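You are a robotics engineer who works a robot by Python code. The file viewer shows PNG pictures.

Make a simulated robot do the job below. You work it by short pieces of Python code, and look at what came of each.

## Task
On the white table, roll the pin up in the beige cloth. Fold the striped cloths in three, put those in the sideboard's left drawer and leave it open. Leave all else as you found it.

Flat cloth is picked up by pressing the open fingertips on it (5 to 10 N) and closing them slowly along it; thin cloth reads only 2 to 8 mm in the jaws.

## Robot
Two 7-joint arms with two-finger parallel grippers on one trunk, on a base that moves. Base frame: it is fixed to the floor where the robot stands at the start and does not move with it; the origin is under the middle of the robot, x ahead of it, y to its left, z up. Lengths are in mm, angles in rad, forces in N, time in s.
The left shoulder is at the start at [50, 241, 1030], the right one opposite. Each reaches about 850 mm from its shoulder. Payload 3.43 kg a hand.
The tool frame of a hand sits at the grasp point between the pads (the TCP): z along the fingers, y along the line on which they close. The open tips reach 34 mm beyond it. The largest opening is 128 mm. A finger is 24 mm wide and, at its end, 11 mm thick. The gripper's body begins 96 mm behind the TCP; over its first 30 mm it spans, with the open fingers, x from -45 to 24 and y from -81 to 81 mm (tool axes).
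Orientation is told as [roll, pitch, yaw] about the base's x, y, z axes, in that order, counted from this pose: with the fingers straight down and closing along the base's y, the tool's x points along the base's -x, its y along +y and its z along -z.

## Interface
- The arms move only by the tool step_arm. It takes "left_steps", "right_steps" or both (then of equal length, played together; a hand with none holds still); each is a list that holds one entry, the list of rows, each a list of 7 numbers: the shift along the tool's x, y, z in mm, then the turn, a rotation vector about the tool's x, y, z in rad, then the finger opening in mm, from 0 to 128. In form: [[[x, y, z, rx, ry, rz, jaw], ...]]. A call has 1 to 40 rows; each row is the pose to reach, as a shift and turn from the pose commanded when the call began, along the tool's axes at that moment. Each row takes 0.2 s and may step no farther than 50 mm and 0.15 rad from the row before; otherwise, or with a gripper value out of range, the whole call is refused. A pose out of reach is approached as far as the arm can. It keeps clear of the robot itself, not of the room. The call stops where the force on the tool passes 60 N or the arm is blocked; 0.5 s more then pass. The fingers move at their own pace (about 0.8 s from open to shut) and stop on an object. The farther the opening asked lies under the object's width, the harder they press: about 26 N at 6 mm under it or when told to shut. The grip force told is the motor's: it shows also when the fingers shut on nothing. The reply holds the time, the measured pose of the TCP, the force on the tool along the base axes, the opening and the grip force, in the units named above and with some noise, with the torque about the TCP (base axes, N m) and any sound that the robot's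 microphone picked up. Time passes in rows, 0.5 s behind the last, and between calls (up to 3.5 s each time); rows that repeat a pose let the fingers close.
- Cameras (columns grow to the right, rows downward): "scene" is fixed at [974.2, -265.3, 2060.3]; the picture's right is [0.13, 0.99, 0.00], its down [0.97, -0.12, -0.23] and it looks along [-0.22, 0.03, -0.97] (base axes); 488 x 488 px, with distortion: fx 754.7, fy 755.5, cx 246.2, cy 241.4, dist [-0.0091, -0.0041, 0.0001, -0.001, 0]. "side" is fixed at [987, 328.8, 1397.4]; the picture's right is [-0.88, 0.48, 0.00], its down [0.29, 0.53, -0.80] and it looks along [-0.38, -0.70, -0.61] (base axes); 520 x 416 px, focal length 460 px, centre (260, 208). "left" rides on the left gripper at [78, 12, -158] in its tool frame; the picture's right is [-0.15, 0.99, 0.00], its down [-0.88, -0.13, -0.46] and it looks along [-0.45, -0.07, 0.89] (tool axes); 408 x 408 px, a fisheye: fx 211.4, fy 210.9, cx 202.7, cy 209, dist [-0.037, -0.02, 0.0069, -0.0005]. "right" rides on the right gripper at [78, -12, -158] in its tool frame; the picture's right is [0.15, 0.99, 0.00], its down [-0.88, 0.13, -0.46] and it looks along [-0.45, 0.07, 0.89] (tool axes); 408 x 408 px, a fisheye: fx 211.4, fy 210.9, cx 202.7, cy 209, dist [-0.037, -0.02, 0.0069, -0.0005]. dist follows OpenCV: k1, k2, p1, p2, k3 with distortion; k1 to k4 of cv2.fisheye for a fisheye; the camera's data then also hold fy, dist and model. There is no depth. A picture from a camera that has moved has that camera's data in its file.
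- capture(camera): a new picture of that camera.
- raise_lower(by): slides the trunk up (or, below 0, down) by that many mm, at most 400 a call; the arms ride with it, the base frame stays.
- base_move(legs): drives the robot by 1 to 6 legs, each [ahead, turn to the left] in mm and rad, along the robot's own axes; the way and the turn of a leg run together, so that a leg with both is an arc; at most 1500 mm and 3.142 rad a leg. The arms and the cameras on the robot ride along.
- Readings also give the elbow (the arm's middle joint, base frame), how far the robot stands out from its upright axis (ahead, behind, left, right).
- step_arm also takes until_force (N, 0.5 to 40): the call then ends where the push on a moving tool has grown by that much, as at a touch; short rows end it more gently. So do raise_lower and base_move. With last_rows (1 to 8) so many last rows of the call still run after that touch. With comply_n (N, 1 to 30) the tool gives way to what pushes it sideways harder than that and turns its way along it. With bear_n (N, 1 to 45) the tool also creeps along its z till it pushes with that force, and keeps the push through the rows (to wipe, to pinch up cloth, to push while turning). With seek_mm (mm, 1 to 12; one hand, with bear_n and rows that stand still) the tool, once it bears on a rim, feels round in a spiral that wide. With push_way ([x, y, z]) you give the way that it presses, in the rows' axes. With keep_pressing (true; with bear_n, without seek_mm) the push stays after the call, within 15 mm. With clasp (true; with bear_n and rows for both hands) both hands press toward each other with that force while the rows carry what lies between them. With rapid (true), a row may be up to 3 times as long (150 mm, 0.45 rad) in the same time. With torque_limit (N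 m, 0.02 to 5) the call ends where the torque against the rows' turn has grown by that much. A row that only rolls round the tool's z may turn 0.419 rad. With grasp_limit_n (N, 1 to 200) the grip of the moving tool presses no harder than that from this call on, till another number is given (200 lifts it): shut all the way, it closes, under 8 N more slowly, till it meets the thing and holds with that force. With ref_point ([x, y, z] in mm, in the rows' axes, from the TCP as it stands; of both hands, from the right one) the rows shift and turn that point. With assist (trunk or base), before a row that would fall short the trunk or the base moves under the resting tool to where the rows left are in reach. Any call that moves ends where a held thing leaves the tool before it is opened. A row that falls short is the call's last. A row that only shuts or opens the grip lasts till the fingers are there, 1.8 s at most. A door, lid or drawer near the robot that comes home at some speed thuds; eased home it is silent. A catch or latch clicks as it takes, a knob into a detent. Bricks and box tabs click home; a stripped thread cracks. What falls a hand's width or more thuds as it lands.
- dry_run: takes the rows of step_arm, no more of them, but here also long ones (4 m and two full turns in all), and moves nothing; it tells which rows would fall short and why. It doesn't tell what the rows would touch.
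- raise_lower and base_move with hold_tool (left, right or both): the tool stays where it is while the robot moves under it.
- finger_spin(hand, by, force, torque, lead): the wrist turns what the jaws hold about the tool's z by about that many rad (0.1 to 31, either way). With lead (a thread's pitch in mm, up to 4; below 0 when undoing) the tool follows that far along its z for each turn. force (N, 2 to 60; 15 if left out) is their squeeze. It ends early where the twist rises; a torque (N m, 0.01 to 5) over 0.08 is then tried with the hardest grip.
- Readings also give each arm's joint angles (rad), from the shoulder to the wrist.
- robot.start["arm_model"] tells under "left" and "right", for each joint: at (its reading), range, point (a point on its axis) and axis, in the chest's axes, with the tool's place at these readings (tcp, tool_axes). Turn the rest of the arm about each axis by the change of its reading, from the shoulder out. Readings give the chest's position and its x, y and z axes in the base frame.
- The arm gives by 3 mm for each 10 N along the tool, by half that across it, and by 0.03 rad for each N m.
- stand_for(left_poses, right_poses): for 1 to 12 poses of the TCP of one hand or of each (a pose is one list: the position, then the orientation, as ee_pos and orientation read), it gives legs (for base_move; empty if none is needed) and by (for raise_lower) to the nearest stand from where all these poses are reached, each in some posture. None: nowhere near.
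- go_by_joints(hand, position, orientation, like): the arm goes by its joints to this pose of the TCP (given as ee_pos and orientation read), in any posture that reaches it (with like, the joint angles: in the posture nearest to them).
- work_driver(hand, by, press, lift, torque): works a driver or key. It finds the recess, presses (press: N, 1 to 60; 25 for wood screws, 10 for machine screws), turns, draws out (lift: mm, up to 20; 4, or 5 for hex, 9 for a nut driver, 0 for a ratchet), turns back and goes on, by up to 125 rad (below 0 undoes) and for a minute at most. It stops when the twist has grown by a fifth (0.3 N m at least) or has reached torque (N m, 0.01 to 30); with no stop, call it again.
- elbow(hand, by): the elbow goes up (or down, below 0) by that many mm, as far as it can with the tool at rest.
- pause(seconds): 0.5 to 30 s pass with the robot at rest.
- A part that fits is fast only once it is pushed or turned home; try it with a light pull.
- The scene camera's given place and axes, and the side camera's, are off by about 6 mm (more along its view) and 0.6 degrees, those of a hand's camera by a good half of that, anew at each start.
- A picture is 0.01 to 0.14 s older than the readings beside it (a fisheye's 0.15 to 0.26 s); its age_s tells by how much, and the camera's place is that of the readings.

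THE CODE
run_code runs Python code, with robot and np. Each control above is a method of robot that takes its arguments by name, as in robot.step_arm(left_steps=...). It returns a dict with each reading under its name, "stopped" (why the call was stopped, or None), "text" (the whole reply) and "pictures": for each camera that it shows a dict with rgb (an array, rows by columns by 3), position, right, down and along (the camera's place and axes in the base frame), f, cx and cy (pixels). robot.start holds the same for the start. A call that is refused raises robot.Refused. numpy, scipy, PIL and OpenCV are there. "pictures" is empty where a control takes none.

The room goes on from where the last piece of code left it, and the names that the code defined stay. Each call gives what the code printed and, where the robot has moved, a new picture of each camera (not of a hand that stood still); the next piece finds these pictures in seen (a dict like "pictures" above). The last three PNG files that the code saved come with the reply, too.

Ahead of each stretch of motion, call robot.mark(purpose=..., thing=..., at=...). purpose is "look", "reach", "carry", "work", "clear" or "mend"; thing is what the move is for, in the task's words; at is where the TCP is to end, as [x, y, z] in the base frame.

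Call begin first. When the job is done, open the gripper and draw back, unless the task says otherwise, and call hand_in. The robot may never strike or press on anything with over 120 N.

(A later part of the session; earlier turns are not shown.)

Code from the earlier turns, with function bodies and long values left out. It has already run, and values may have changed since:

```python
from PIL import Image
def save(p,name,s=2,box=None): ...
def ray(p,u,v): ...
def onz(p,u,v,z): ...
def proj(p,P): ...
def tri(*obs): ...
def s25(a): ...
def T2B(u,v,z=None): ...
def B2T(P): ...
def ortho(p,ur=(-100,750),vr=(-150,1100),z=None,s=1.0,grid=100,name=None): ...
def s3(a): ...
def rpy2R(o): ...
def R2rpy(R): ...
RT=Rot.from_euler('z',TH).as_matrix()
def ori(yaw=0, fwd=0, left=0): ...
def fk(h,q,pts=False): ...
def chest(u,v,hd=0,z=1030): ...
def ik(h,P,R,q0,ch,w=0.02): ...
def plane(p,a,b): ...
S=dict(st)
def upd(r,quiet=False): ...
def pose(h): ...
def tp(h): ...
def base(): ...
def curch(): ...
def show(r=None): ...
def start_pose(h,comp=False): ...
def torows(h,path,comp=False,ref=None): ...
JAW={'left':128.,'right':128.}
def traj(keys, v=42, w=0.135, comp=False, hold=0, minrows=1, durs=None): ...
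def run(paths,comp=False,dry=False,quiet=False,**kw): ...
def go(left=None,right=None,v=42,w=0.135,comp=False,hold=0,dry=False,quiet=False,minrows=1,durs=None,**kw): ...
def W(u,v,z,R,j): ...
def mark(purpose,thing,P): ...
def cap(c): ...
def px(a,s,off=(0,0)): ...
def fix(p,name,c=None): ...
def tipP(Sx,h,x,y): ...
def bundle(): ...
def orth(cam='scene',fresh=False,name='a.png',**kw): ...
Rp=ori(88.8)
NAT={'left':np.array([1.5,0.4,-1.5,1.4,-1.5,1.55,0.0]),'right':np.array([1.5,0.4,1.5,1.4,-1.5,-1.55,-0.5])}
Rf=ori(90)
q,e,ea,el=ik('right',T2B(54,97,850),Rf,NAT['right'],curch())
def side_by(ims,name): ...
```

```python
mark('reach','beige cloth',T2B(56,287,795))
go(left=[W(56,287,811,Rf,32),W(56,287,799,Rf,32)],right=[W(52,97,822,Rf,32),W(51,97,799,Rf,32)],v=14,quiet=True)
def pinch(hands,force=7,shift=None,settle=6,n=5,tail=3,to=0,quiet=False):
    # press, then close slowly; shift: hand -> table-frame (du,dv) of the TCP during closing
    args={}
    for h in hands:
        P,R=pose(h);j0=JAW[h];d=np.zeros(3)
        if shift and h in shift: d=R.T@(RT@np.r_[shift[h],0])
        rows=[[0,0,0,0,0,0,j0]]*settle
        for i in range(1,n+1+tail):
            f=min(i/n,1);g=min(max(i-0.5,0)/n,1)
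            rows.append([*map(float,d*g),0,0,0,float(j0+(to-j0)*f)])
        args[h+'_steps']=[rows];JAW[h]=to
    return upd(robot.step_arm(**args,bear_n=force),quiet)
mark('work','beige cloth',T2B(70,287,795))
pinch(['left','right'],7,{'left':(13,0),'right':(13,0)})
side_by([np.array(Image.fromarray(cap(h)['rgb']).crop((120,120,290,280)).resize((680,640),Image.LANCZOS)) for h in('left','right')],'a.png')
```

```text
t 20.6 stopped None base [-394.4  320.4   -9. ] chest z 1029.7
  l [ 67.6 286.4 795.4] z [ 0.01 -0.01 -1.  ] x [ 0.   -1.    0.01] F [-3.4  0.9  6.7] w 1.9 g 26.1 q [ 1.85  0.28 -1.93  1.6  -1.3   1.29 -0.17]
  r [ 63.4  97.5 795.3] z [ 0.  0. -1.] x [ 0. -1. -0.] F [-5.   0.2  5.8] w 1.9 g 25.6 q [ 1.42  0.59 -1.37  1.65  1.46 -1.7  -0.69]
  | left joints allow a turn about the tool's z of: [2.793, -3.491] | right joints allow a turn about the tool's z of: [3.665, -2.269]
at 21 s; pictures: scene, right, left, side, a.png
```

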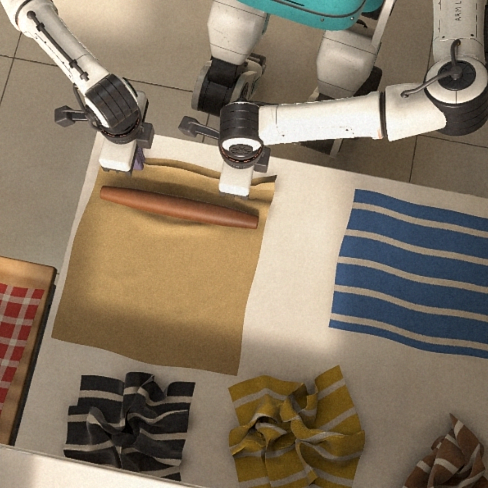

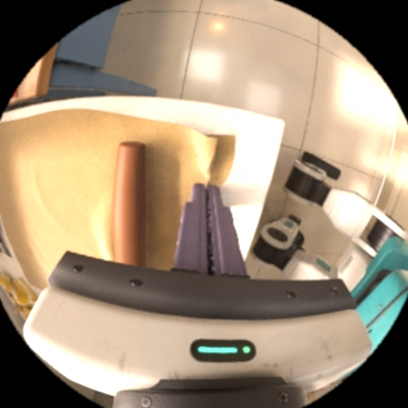

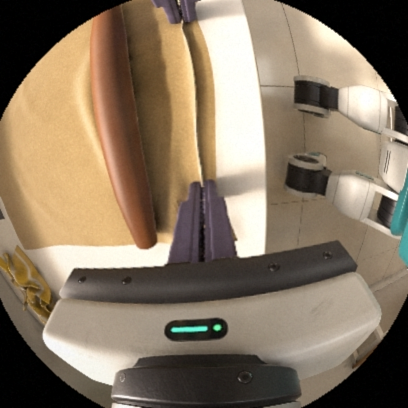

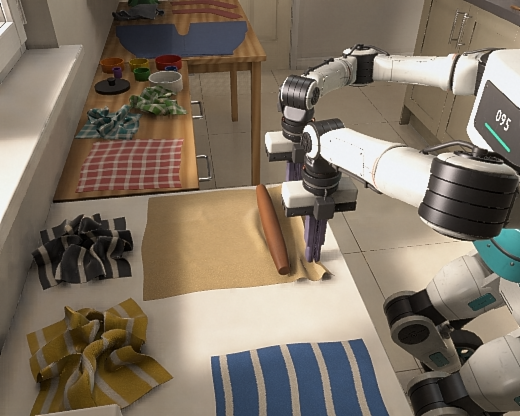

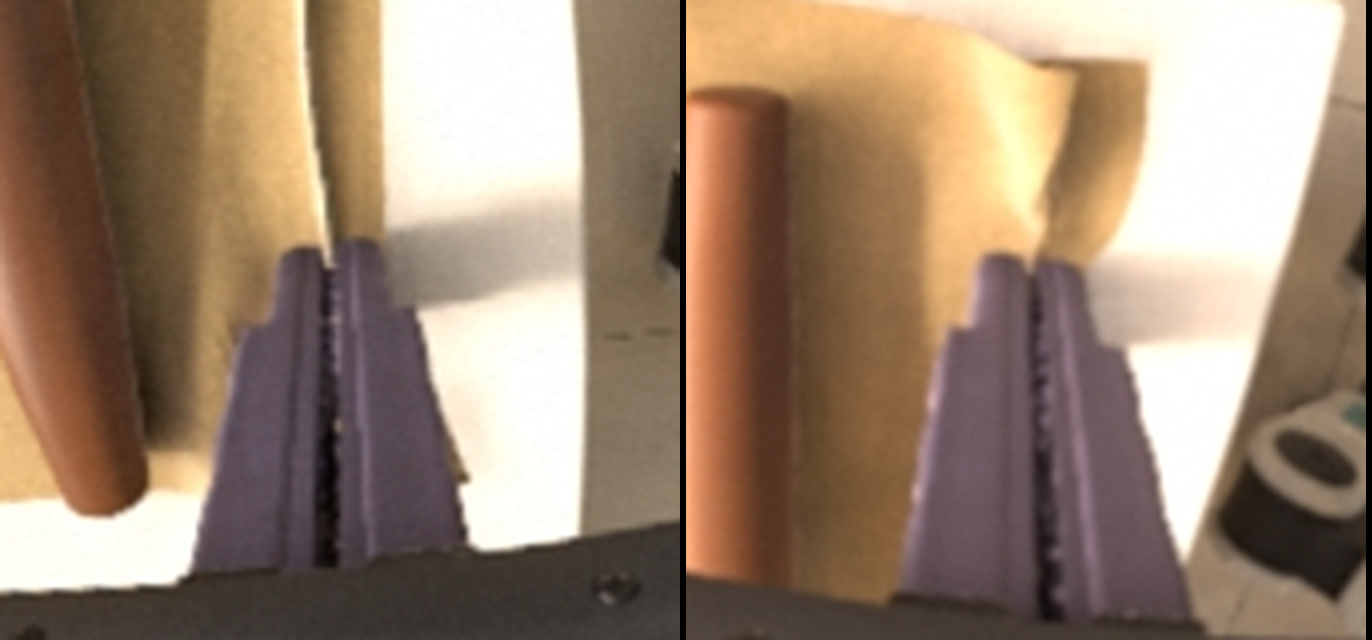

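```python
ZC=795.0  # TCP height with the tips on the cloth
mark('work','beige cloth',T2B(148,287,ZC+43))
pl=[(73,18),(100,41),(126,46),(147,43)]
go(left=[W(u+2,287,ZC+h,Rf,0) for u,h in pl],right=[W(u-3,97,ZC+h,Rf,0) for u,h in pl],v=14)
save(cap('side'),'a.png',5,(130,140,370,320))
side_by([np.array(Image.fromarray(cap(h)['rgb']).crop((90,60,310,280)).resize((660,660),Image.LANCZOS)) for h in('left','right')],'b.png')
```

```text
t 22.9 stopped None base [-394.4  320.4   -9. ] chest z 1029.6
  l [150.4 287.  833.8] z [ 0.  0. -1.] x [-0. -1. -0.] F [-1.5 -0.4  0.8] w 1.9 g 25.8 q [ 1.83  0.2  -1.88  1.21 -1.24  1.44 -0.47]
  r [144.7  96.9 833.7] z [-0.  0. -1.] x [-0.01 -1.   -0.  ] F [-1.2  1.7  0.8] w 1.9 g 26.0 q [ 1.52  0.37 -1.35  1.2   1.45 -1.75 -0.91]
  | left joints allow a turn about the tool's z of: [2.443, -3.665] | right joints allow a turn about the tool's z of: [4.014, -2.094]
at 23 s; pictures: scene, right, left, side, a.png, b.png
```

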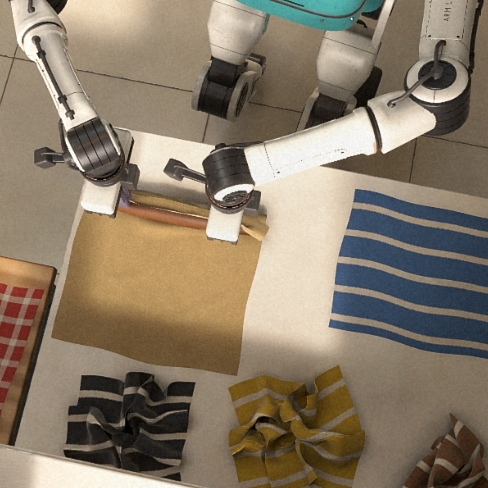

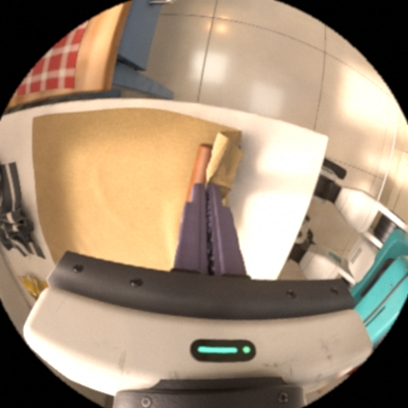

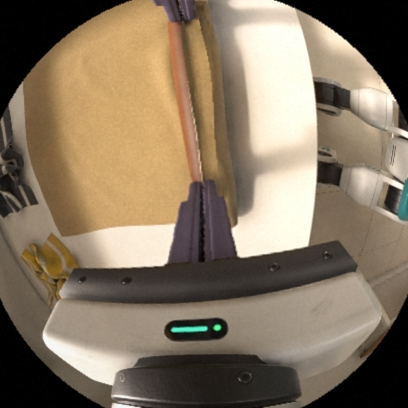

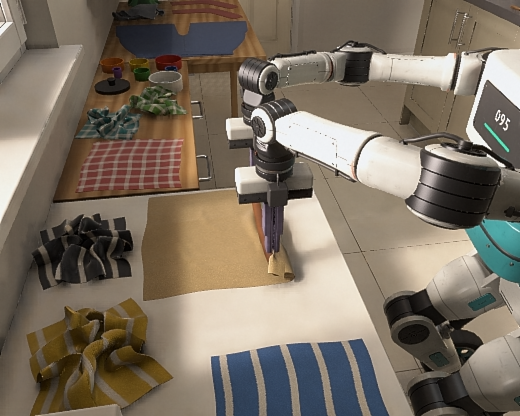

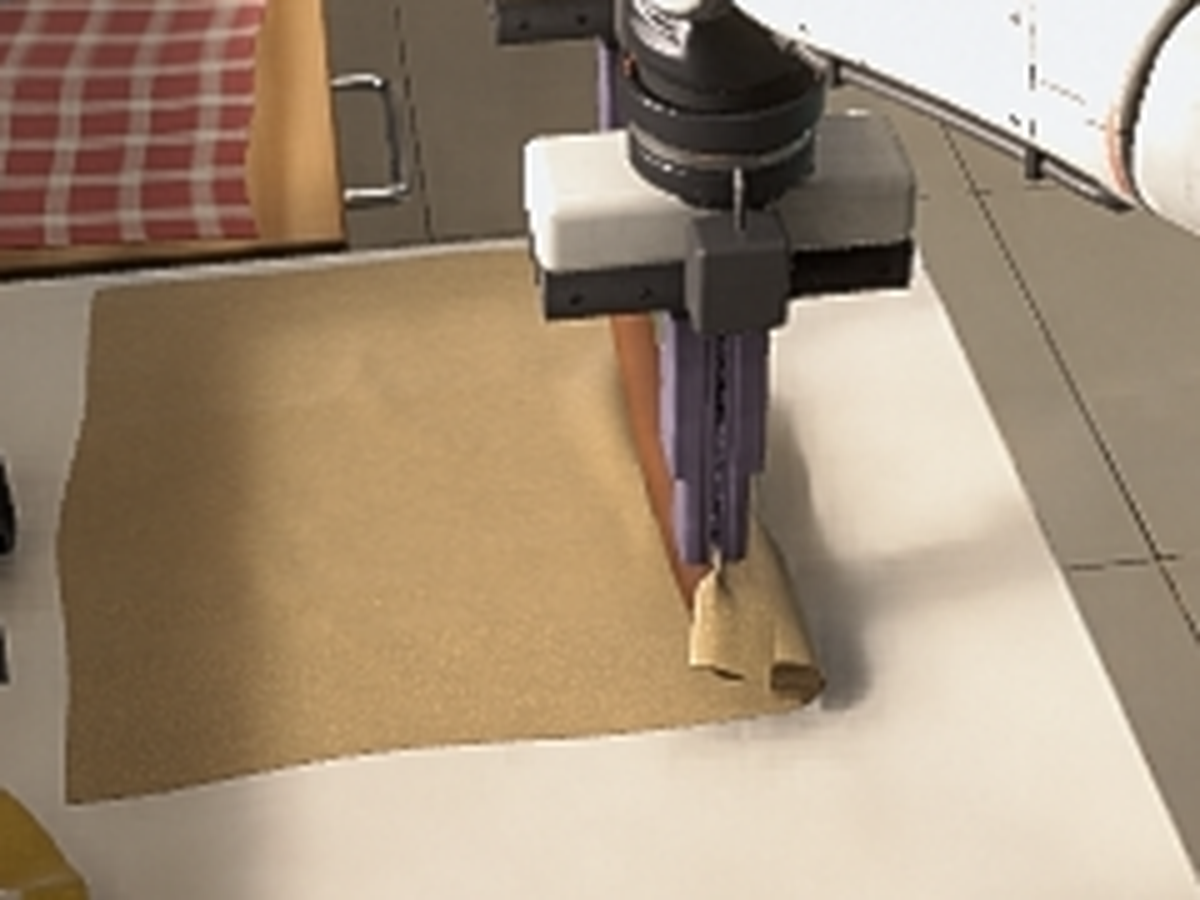

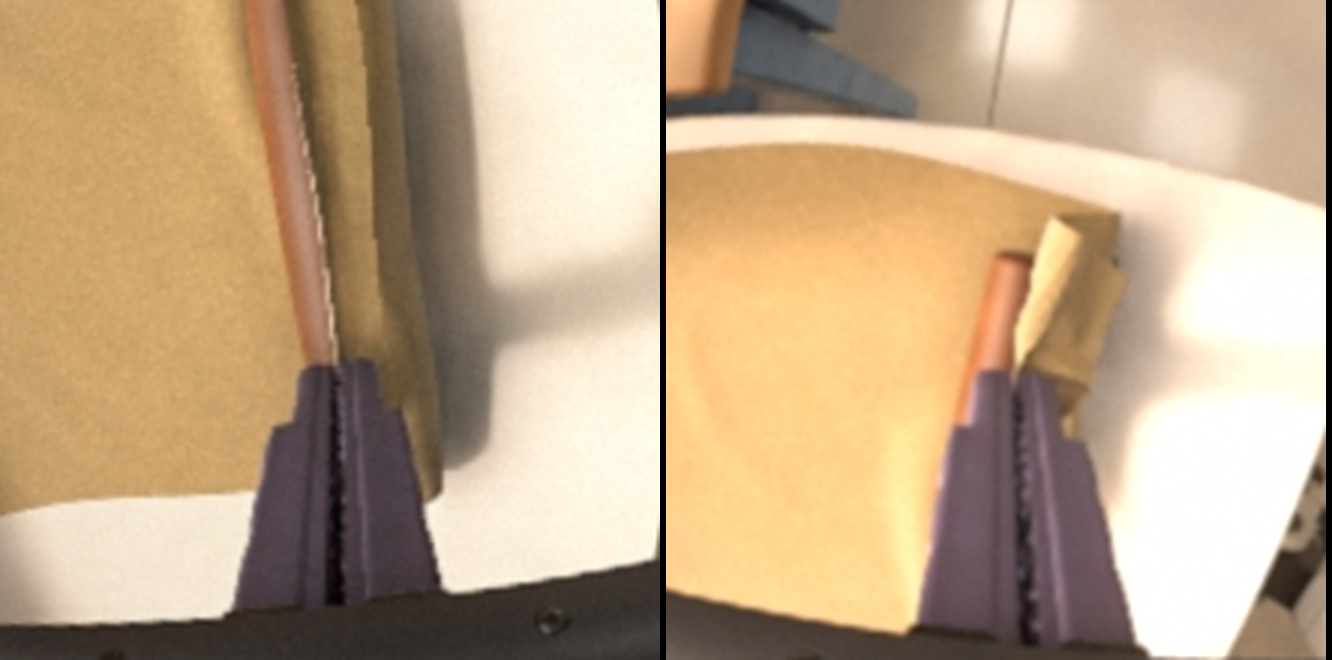

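```python
mark('work','beige cloth',T2B(195,287,ZC+36))
pl=[(170,41),(193,36)]
go(left=[W(u+2,287,ZC+h,Rf,0) for u,h in pl],right=[W(u-3,97,ZC+h,Rf,0) for u,h in pl],v=10)
save(cap('side'),'a.png',5,(130,140,370,320))
side_by([np.array(Image.fromarray(cap(h)['rgb']).crop((90,60,310,280)).resize((660,660),Image.LANCZOS)) for h in('left','right')],'b.png')
```

```text
t 24.5 stopped None base [-394.4  320.4   -9. ] chest z 1029.6
  l [194.6 287.2 830.6] z [-0. -0. -1.] x [ 0. -1.  0.] F [-1.1 -2.  -0.3] w 1.9 g 26.0 q [ 1.78  0.11 -1.87  0.92 -1.24  1.48 -0.64]
  r [190.2  96.8 831. ] z [-0.  0. -1.] x [ 0. -1. -0.] F [-2.8  1.3 -0.6] w 1.9 g 25.8 q [ 1.55  0.22 -1.35  0.86  1.42 -1.72 -1.1 ]
  | left joints allow a turn about the tool's z of: [2.269, -3.84] | right joints allow a turn about the tool's z of: [4.189, -1.92]
at 24 s; pictures: scene, right, left, side, a.png, b.png
```

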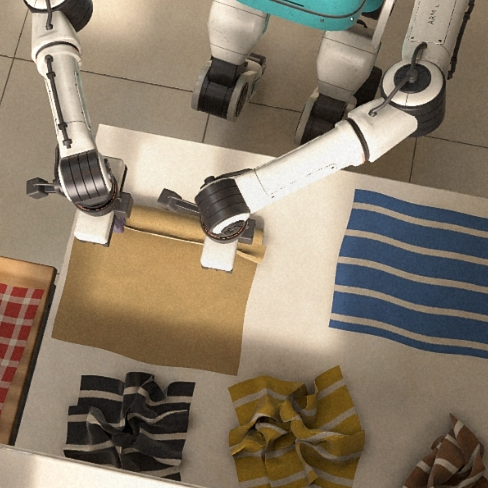

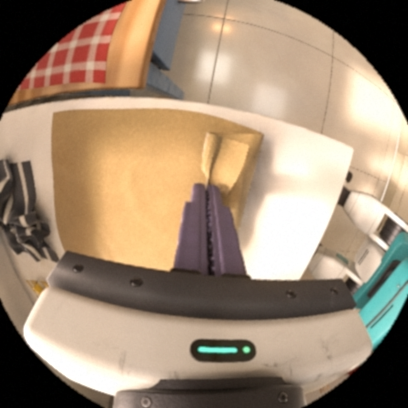

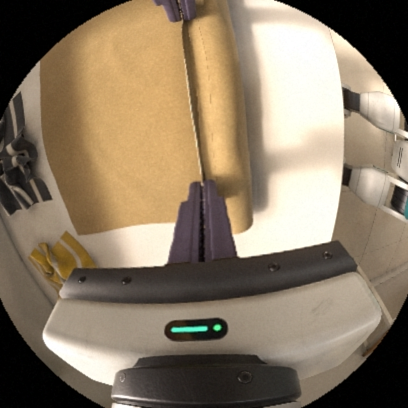

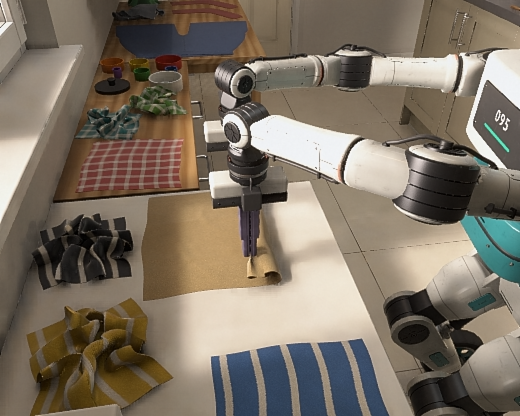

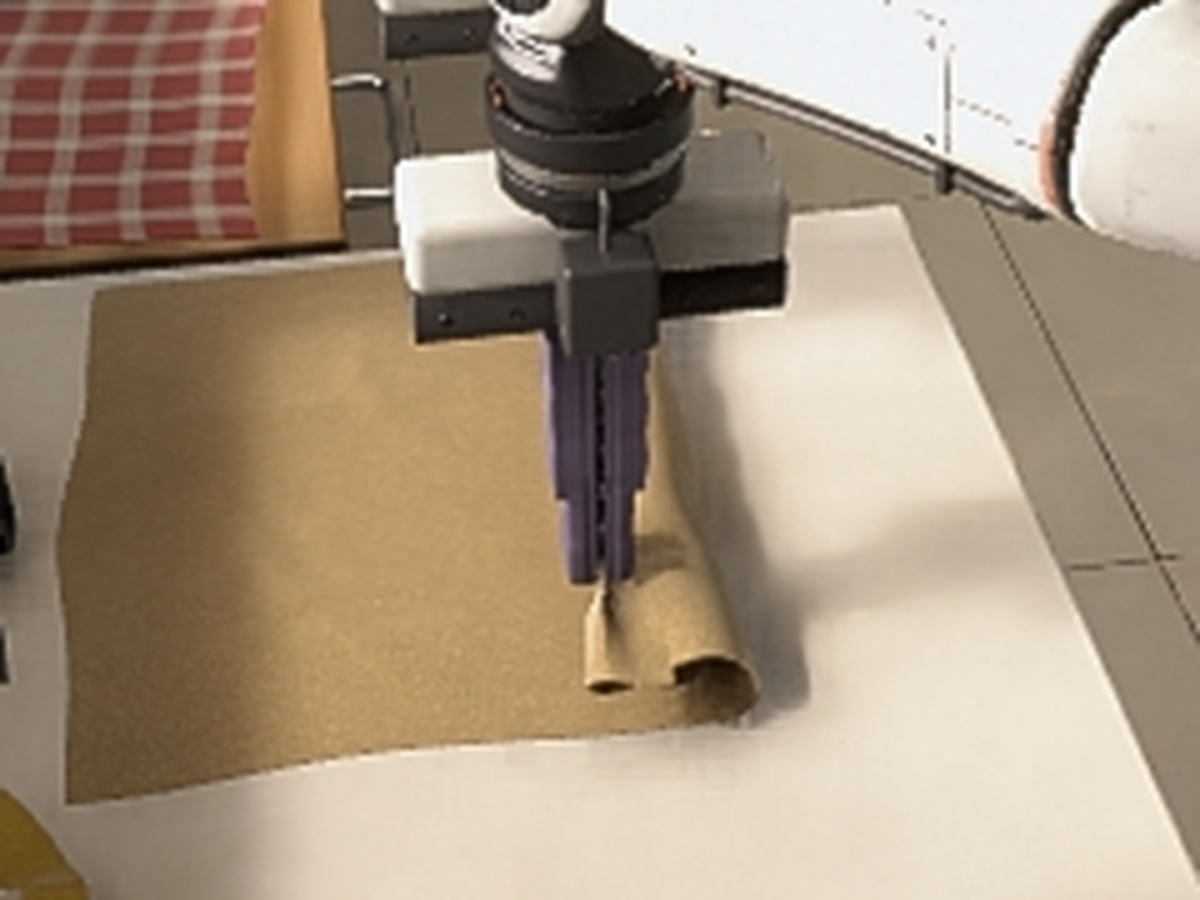

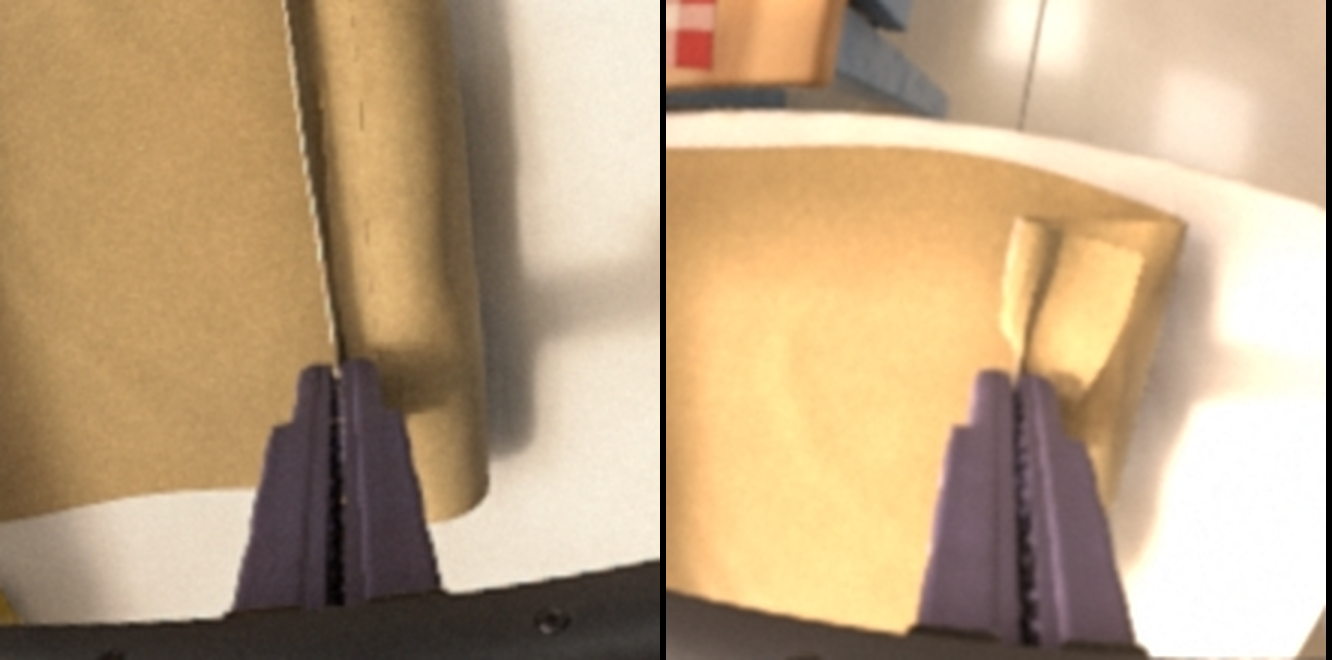

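```python
mark('clear','beige cloth',T2B(200,330,900))
pl=[(197,36,10),(206,36,26),(222,39,30),(228,62,34)]
go(left=[W(u+2,287,ZC+h,Rf,j) for u,h,j in pl]+[W(200,400,900,Rf,34)],right=[W(u-3,97,ZC+h,Rf,j) for u,h,j in pl]+[W(170,97,900,Rf,60)],v=35,durs=[2,1.5,1.2,1.2,0])
save(cap('side'),'a.png',5,(130,140,370,320))
orth(fresh=True,name='b.png',ur=(50,440),vr=(-20,420),s=2,grid=50);
```

```text
t 27.2 stopped None base [-394.4  320.4   -9. ] chest z 1029.0
  l [201.5 400.1 900.7] z [-0. -0. -1.] x [-0. -1.  0.] F [ 0.  -0.6  0.1] w 32.2 g 0.0 q [ 1.93  0.41 -1.87  1.13 -1.2   1.58 -0.74]
  r [169.8  96.6 899.9] z [ 0.  0. -1.] x [ 0. -1. -0.] F [ 0.2  0.7 -1.4] w 59.6 g 0.0 q [ 1.65  0.27 -1.32  0.97  1.48 -1.83 -1.03]
  | left joints allow a turn about the tool's z of: [2.269, -3.84] | right joints allow a turn about the tool's z of: [4.014, -1.92]
at 27 s; pictures: scene, right, left, side, a.png, b.png
```

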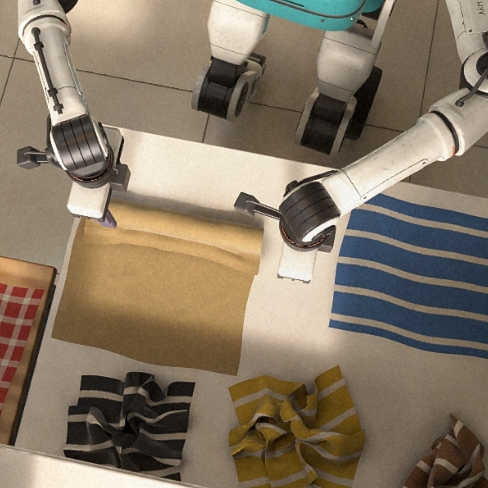

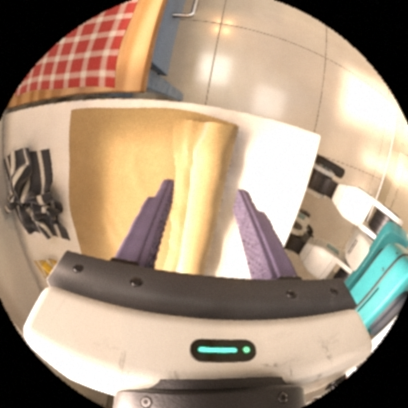

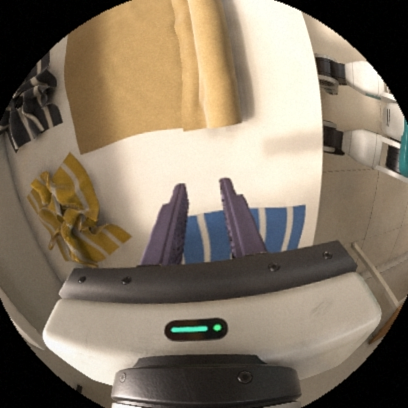

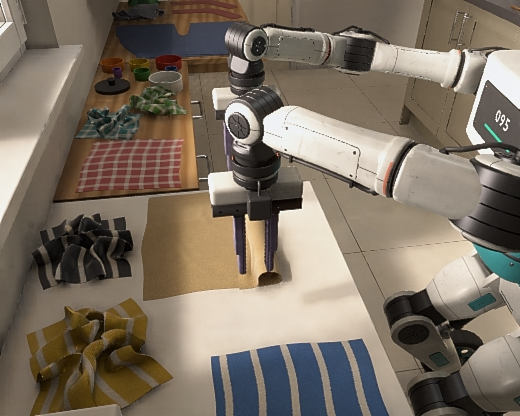

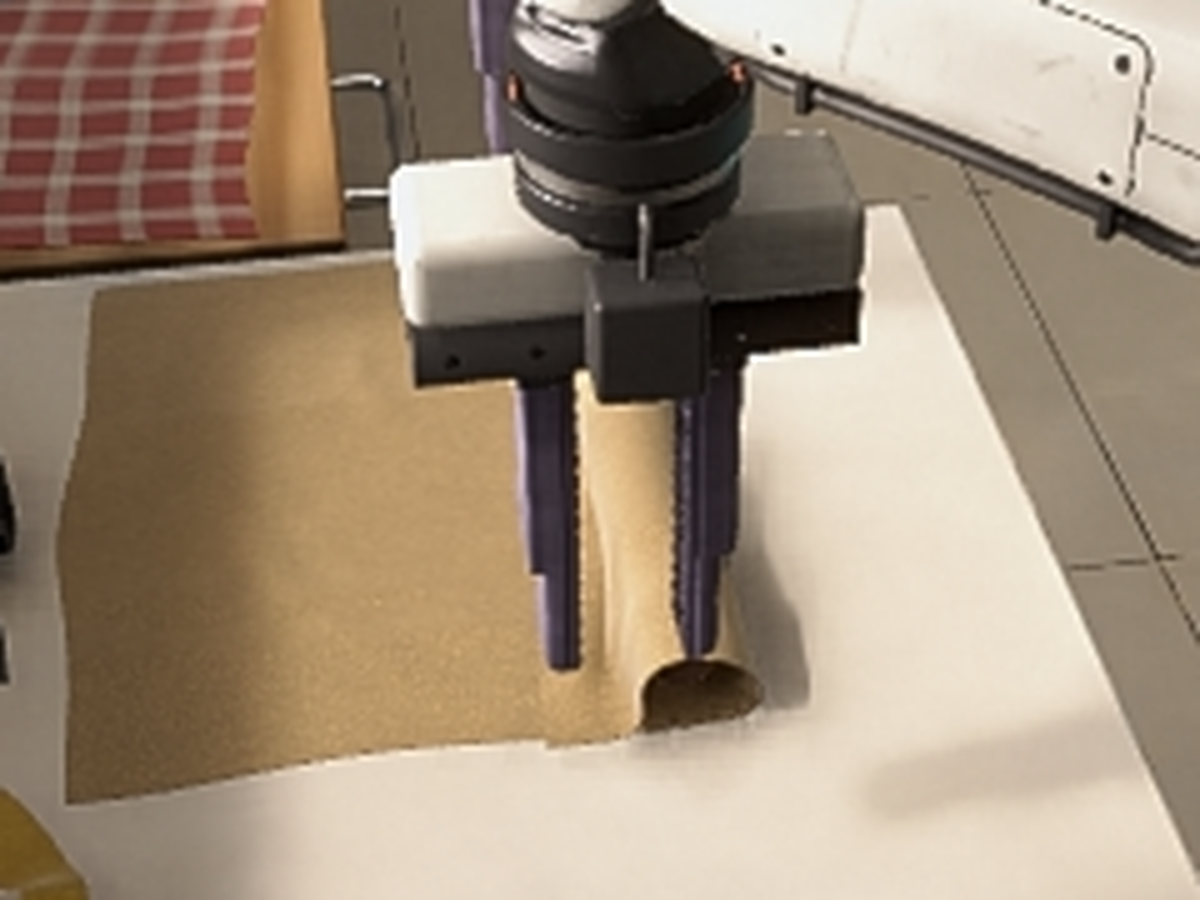

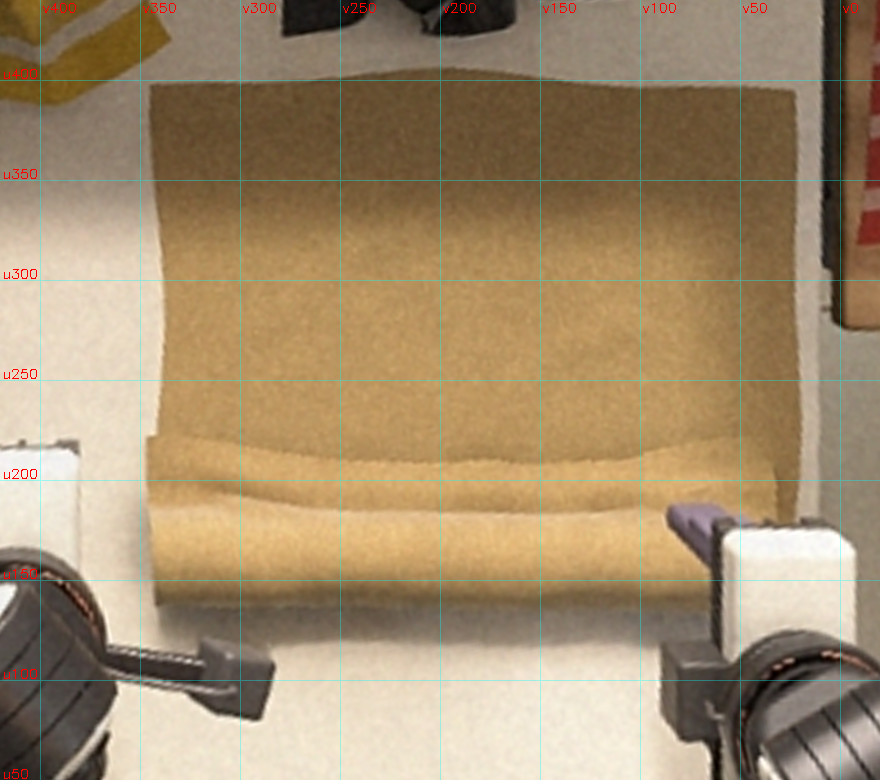

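```python
ZT=760.5
AL=np.radians(15);dd=np.array([np.cos(AL),-np.sin(AL)]);nn=np.array([np.sin(AL),np.cos(AL)])
Rpalm=ori(180,75)
def palm(uc,s,vc=189,Rr=18.5,lift=0,zc=780,j=128,R=None):
    p=np.array([uc,zc])+(Rr+12+lift)*nn+(s-34)*dd
    return W(p[0],vc,p[1],Rpalm if R is None else R,j)
k=[palm(150,42,vc=175,lift=45),palm(166,42,lift=7)]
pth=traj({'right':k})
q=np.array(S['right_joint angles'])
for P,R,j in pth['right'][1::2]+[palm(138,14),palm(222,98),palm(222,10),palm(310,98),palm(310,10),palm(398,98)]:
    q,e,ea,el=ik('right',P,R,q,curch());print(B2T(P).round(),q,round(e),round(ea,2),el.round())
run(pth,dry=True);
go(right=k+[palm(138,14),palm(222,98)],dry=True);
```

```text
[170.  99. 899.] [ 1.66  0.3  -1.35  1.12  1.41 -1.8  -1.05] 0 0.0 [ 350. -314.   30.]
[170. 104. 898.] [ 1.66  0.34 -1.4   1.31  1.31 -1.74 -1.08] 0 0.0 [ 347. -326.   31.]
[170. 110. 896.] [ 1.67  0.38 -1.47  1.51  1.17 -1.68 -1.11] 0 0.0 [ 344. -338.   31.]
[171. 118. 892.] [ 1.67  0.42 -1.55  1.7   0.99 -1.61 -1.14] 0 0.0 [ 340. -349.   30.]
[172. 127. 887.] [ 1.67  0.46 -1.65  1.85  0.78 -1.54 -1.17] 0 0.0 [ 336. -360.   27.]
[173. 137. 881.] [ 1.66  0.48 -1.76  1.96  0.55 -1.47 -1.2 ] 0 0.0 [ 333. -368.   22.]
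[174. 148. 874.] [ 1.65  0.5  -1.86  2.02  0.33 -1.4  -1.23] 0 0.0 [ 330. -374.   16.]
[175. 159. 866.] [ 1.63  0.51 -1.94  2.03  0.15 -1.34 -1.24] 0 0.0 [ 330. -376.    9.]
[176. 170. 856.] [ 1.6   0.49 -1.99  2.02  0.04 -1.32 -1.24] 0 0.0 [ 332. -371.    1.]
[181. 183. 831.] [ 1.55  0.43 -2.01  1.95 -0.01 -1.32 -1.21] 0 0.0 [ 339. -355.  -15.]
[127. 189. 815.] [ 1.49  0.44 -2.05  2.1  -0.09 -1.49 -1.18] 0 0.0 [ 337. -356.  -31.]
[292. 189. 793.] [ 1.47  0.25 -2.    1.42 -0.02 -0.98 -1.18] 0 0.0 [ 352. -300.  -40.]
[207. 189. 816.] [ 1.52  0.38 -2.01  1.82 -0.03 -1.25 -1.2 ] 0 0.0 [ 344. -339.  -24.]
[380. 189. 793.] [ 1.41  0.04 -1.98  0.87  0.04 -0.65 -1.22] 0 0.0 [ 355. -234.  -56.]
[295. 189. 816.] [ 1.51  0.26 -1.98  1.44  0.03 -0.98 -1.22] 0 0.0 [ 353. -303.  -26.]
[468. 189. 793.] [ 1.31 -0.26 -1.93  0.13  0.17 -0.22 -1.42] 41 0.02 [ 332. -142.  -83.]
DRY 21 rows: every row is in reach
DRY 27 rows: every row is in reach
at 27 s; pictures: scene, side
```

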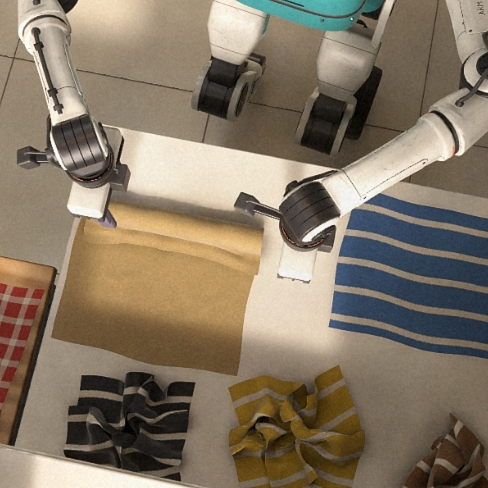

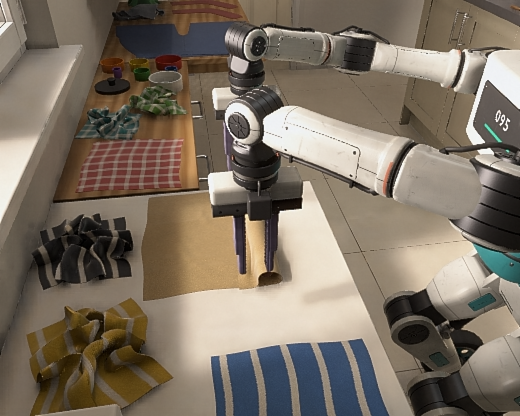

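```python
mark('reach','pin in the beige cloth',k[-1][0])
run(pth)
save(cap('side'),'a.png',4,(130,120,430,330))
```

```text
t 31.8 stopped None base [-394.4  320.4   -9. ] chest z 1028.8
  l [201.4 399.9 899.8] z [-0.  0. -1.] x [-0. -1. -0.] F [ 0.   0.2 -0.4] w 32.2 g 0.0 q [ 1.93  0.4  -1.87  1.13 -1.2   1.58 -0.74]
  r [183.9 189.5 813.3] z [ 0.97 -0.01 -0.26] x [0.26 0.   0.97] F [-0.5 -2.1 -1.2] w 127.6 g 0.0 q [ 1.52  0.39 -2.03  1.9  -0.04 -1.33 -1.18]
  | right joints allow a turn about the tool's z of: [4.887, -2.443]
at 32 s; pictures: scene, right, side, a.png
```

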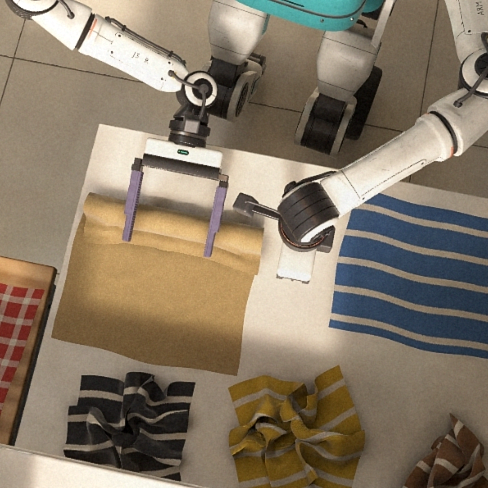

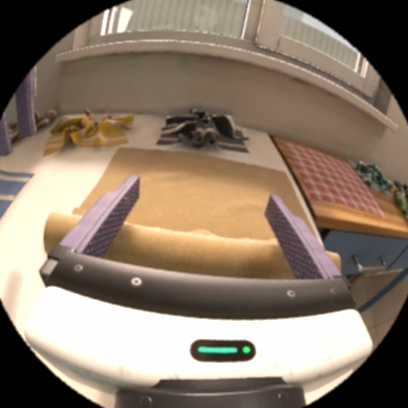

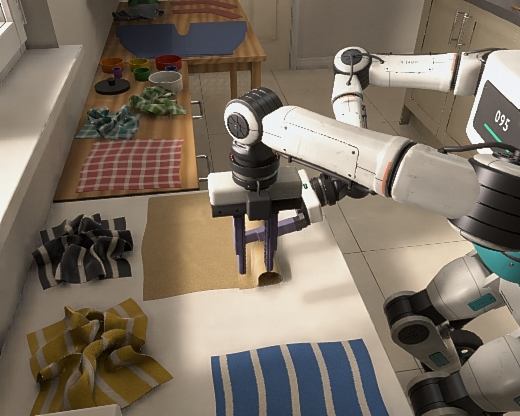

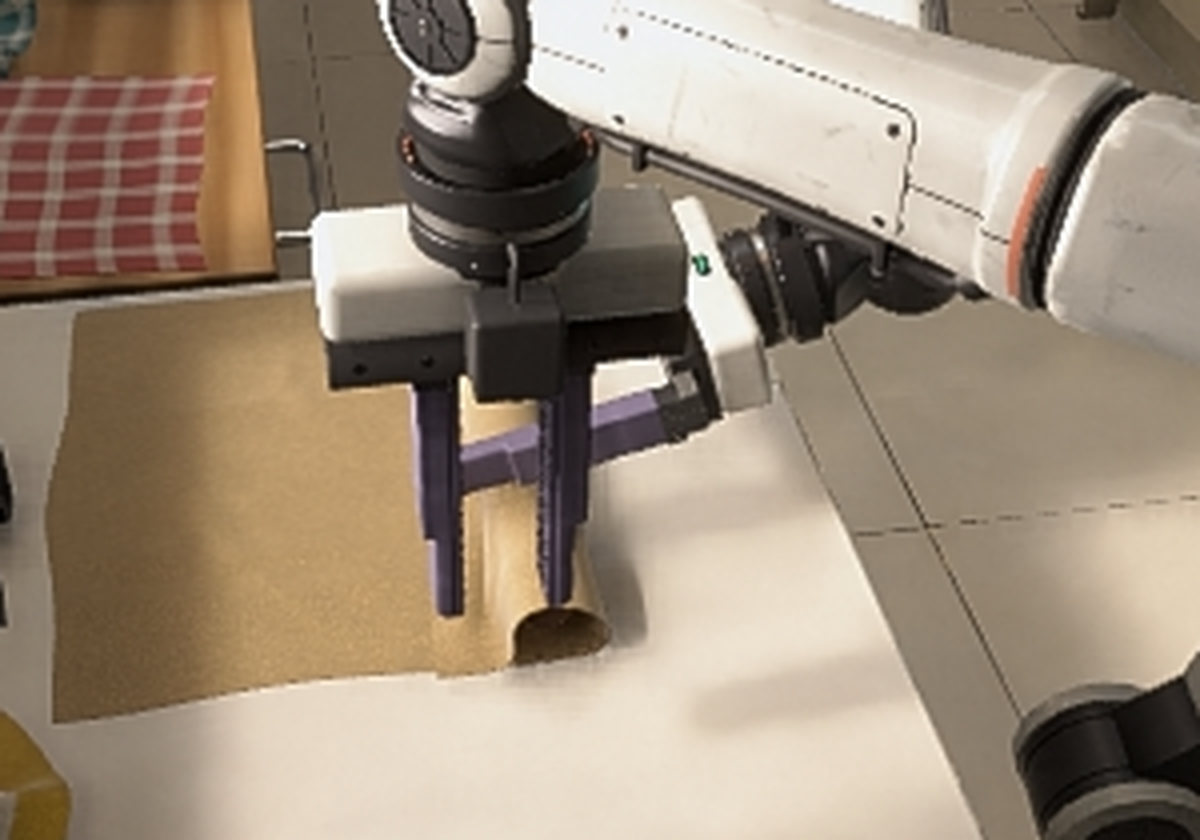

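```python
def roll(delta,settle=5,pre=0,step=5,force=6,skew=0):
    P,R=pose('right');rows=[]
    for i in range(settle): rows.append([-pre*min(1,(i+1)/2),0,0,0,0,0,128.])
    n=int(np.ceil(abs(delta)/step))+1
    for i in range(1,n+1):
        x=i/n;f=0.5*x+0.5*(3*x*x-2*x**3);D=delta*f
        d=R.T@(RT@np.array([D*(1+np.cos(AL)),skew*f,-D*np.sin(AL)]))
        rows.append([float(d[0]-pre),float(d[1]),float(d[2]),0,0,0,128.])
    return upd(robot.step_arm(right_steps=[rows],bear_n=force,push_way=[-1,0,0]))
mark('work','pin in the beige cloth',palm(140,16)[0])
roll(-26,settle=6,pre=3)
save(cap('side'),'a.png',5,(130,160,370,320))
orth(fresh=True,name='b.png',ur=(50,440),vr=(-20,420),s=2,grid=50);
```

```text
t 34.7 stopped None base [-394.4  320.4   -9. ] chest z 1028.9
  l [200.6 400.  900.4] z [-0. -0. -1.] x [-0. -1.  0.] F [-0.   0.3 -0.6] w 32.2 g 0.0 q [ 1.93  0.4  -1.87  1.13 -1.2   1.58 -0.74]
  r [131.  189.6 815.1] z [ 0.97 -0.   -0.25] x [ 0.25 -0.    0.97] F [ 1.6 -2.1  2.8] w 127.6 g 0.0 q [ 1.49  0.43 -2.05  2.09 -0.1  -1.49 -1.18]
  | right joints allow a turn about the tool's z of: [5.061, -2.443]
at 35 s; pictures: scene, right, side, a.png, b.png
```

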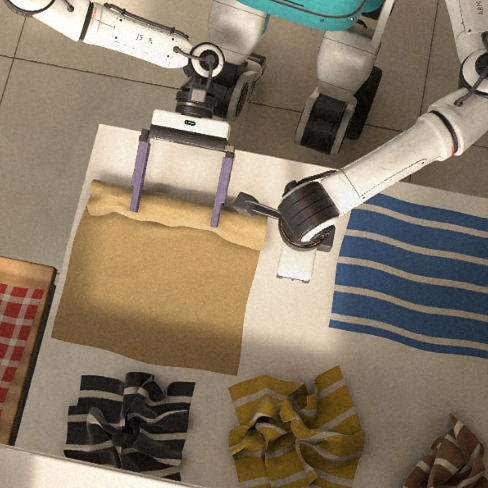

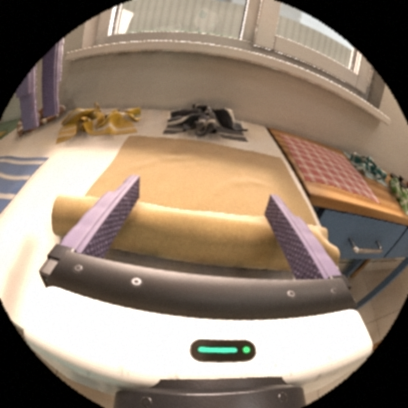

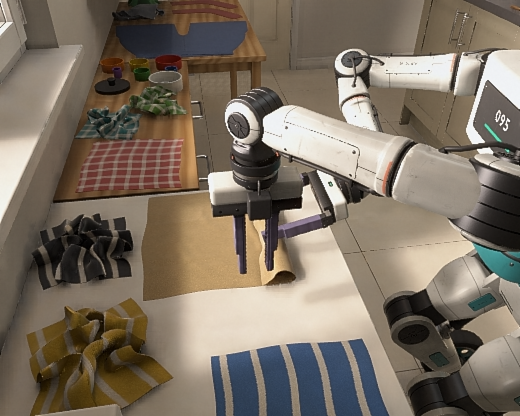

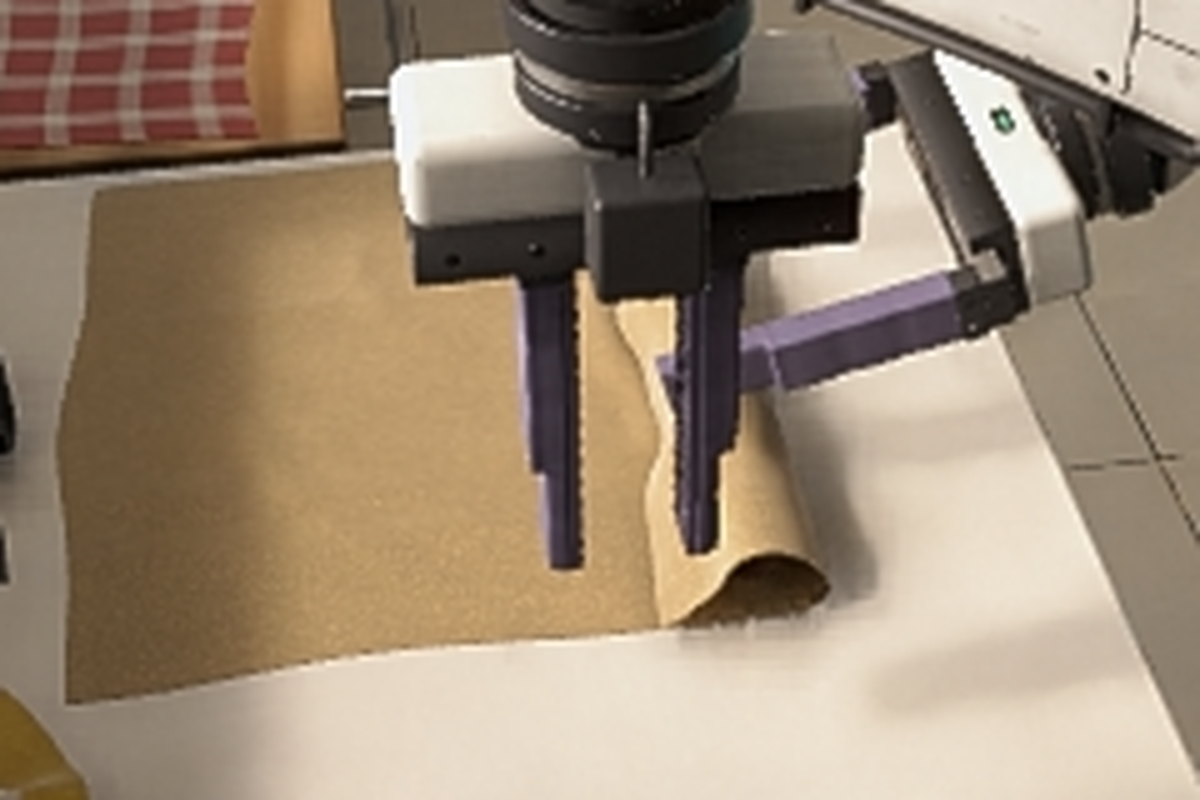

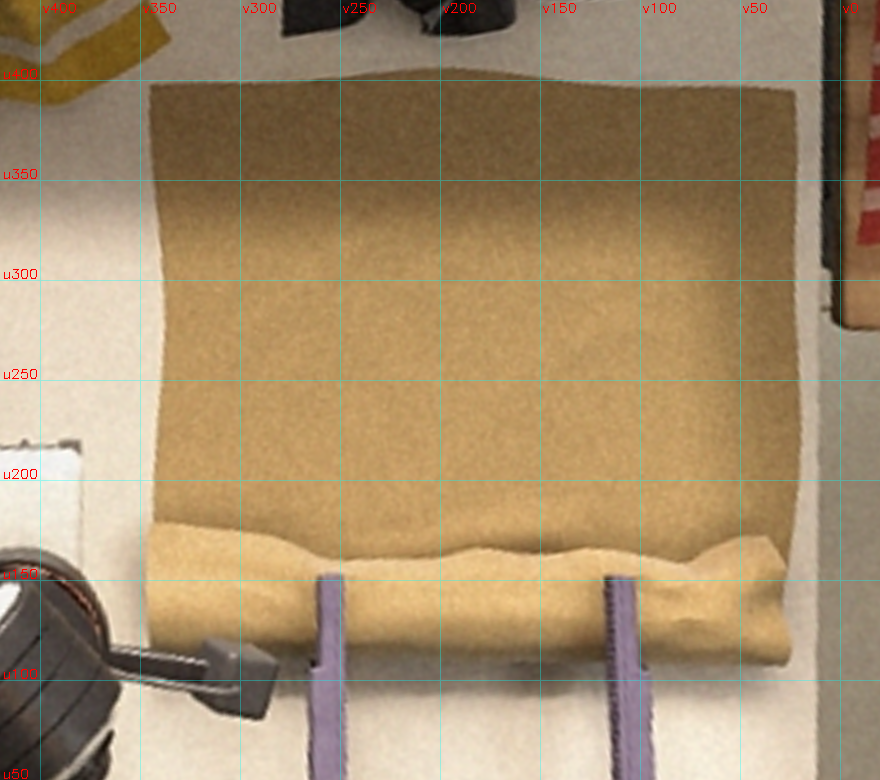

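```python
mark('work','pin in the beige cloth',palm(185,61)[0])
roll(45,settle=1,pre=0,step=5)
save(cap('side'),'a.png',5,(130,160,370,320))
orth(fresh=True,name='b.png',ur=(50,440),vr=(-20,420),s=2,grid=50);
```

```text
t 37.5 stopped None base [-394.4  320.4   -9. ] chest z 1028.9
  l [200.4 399.9 900.7] z [-0. -0. -1.] x [-0. -1.  0.] F [ 0.1  0.3 -0.5] w 32.2 g 0.1 q [ 1.93  0.4  -1.87  1.13 -1.2   1.58 -0.74]
  r [218.8 188.9 804.4] z [ 0.97 -0.   -0.26] x [ 0.26 -0.    0.97] F [-1.7 -1.8  9.7] w 127.6 g 0.1 q [ 1.48  0.36 -2.    1.75 -0.05 -1.22 -1.19]
  | right joints allow a turn about the tool's z of: [4.712, -2.269]
at 38 s; pictures: scene, right, side, a.png, b.png
```

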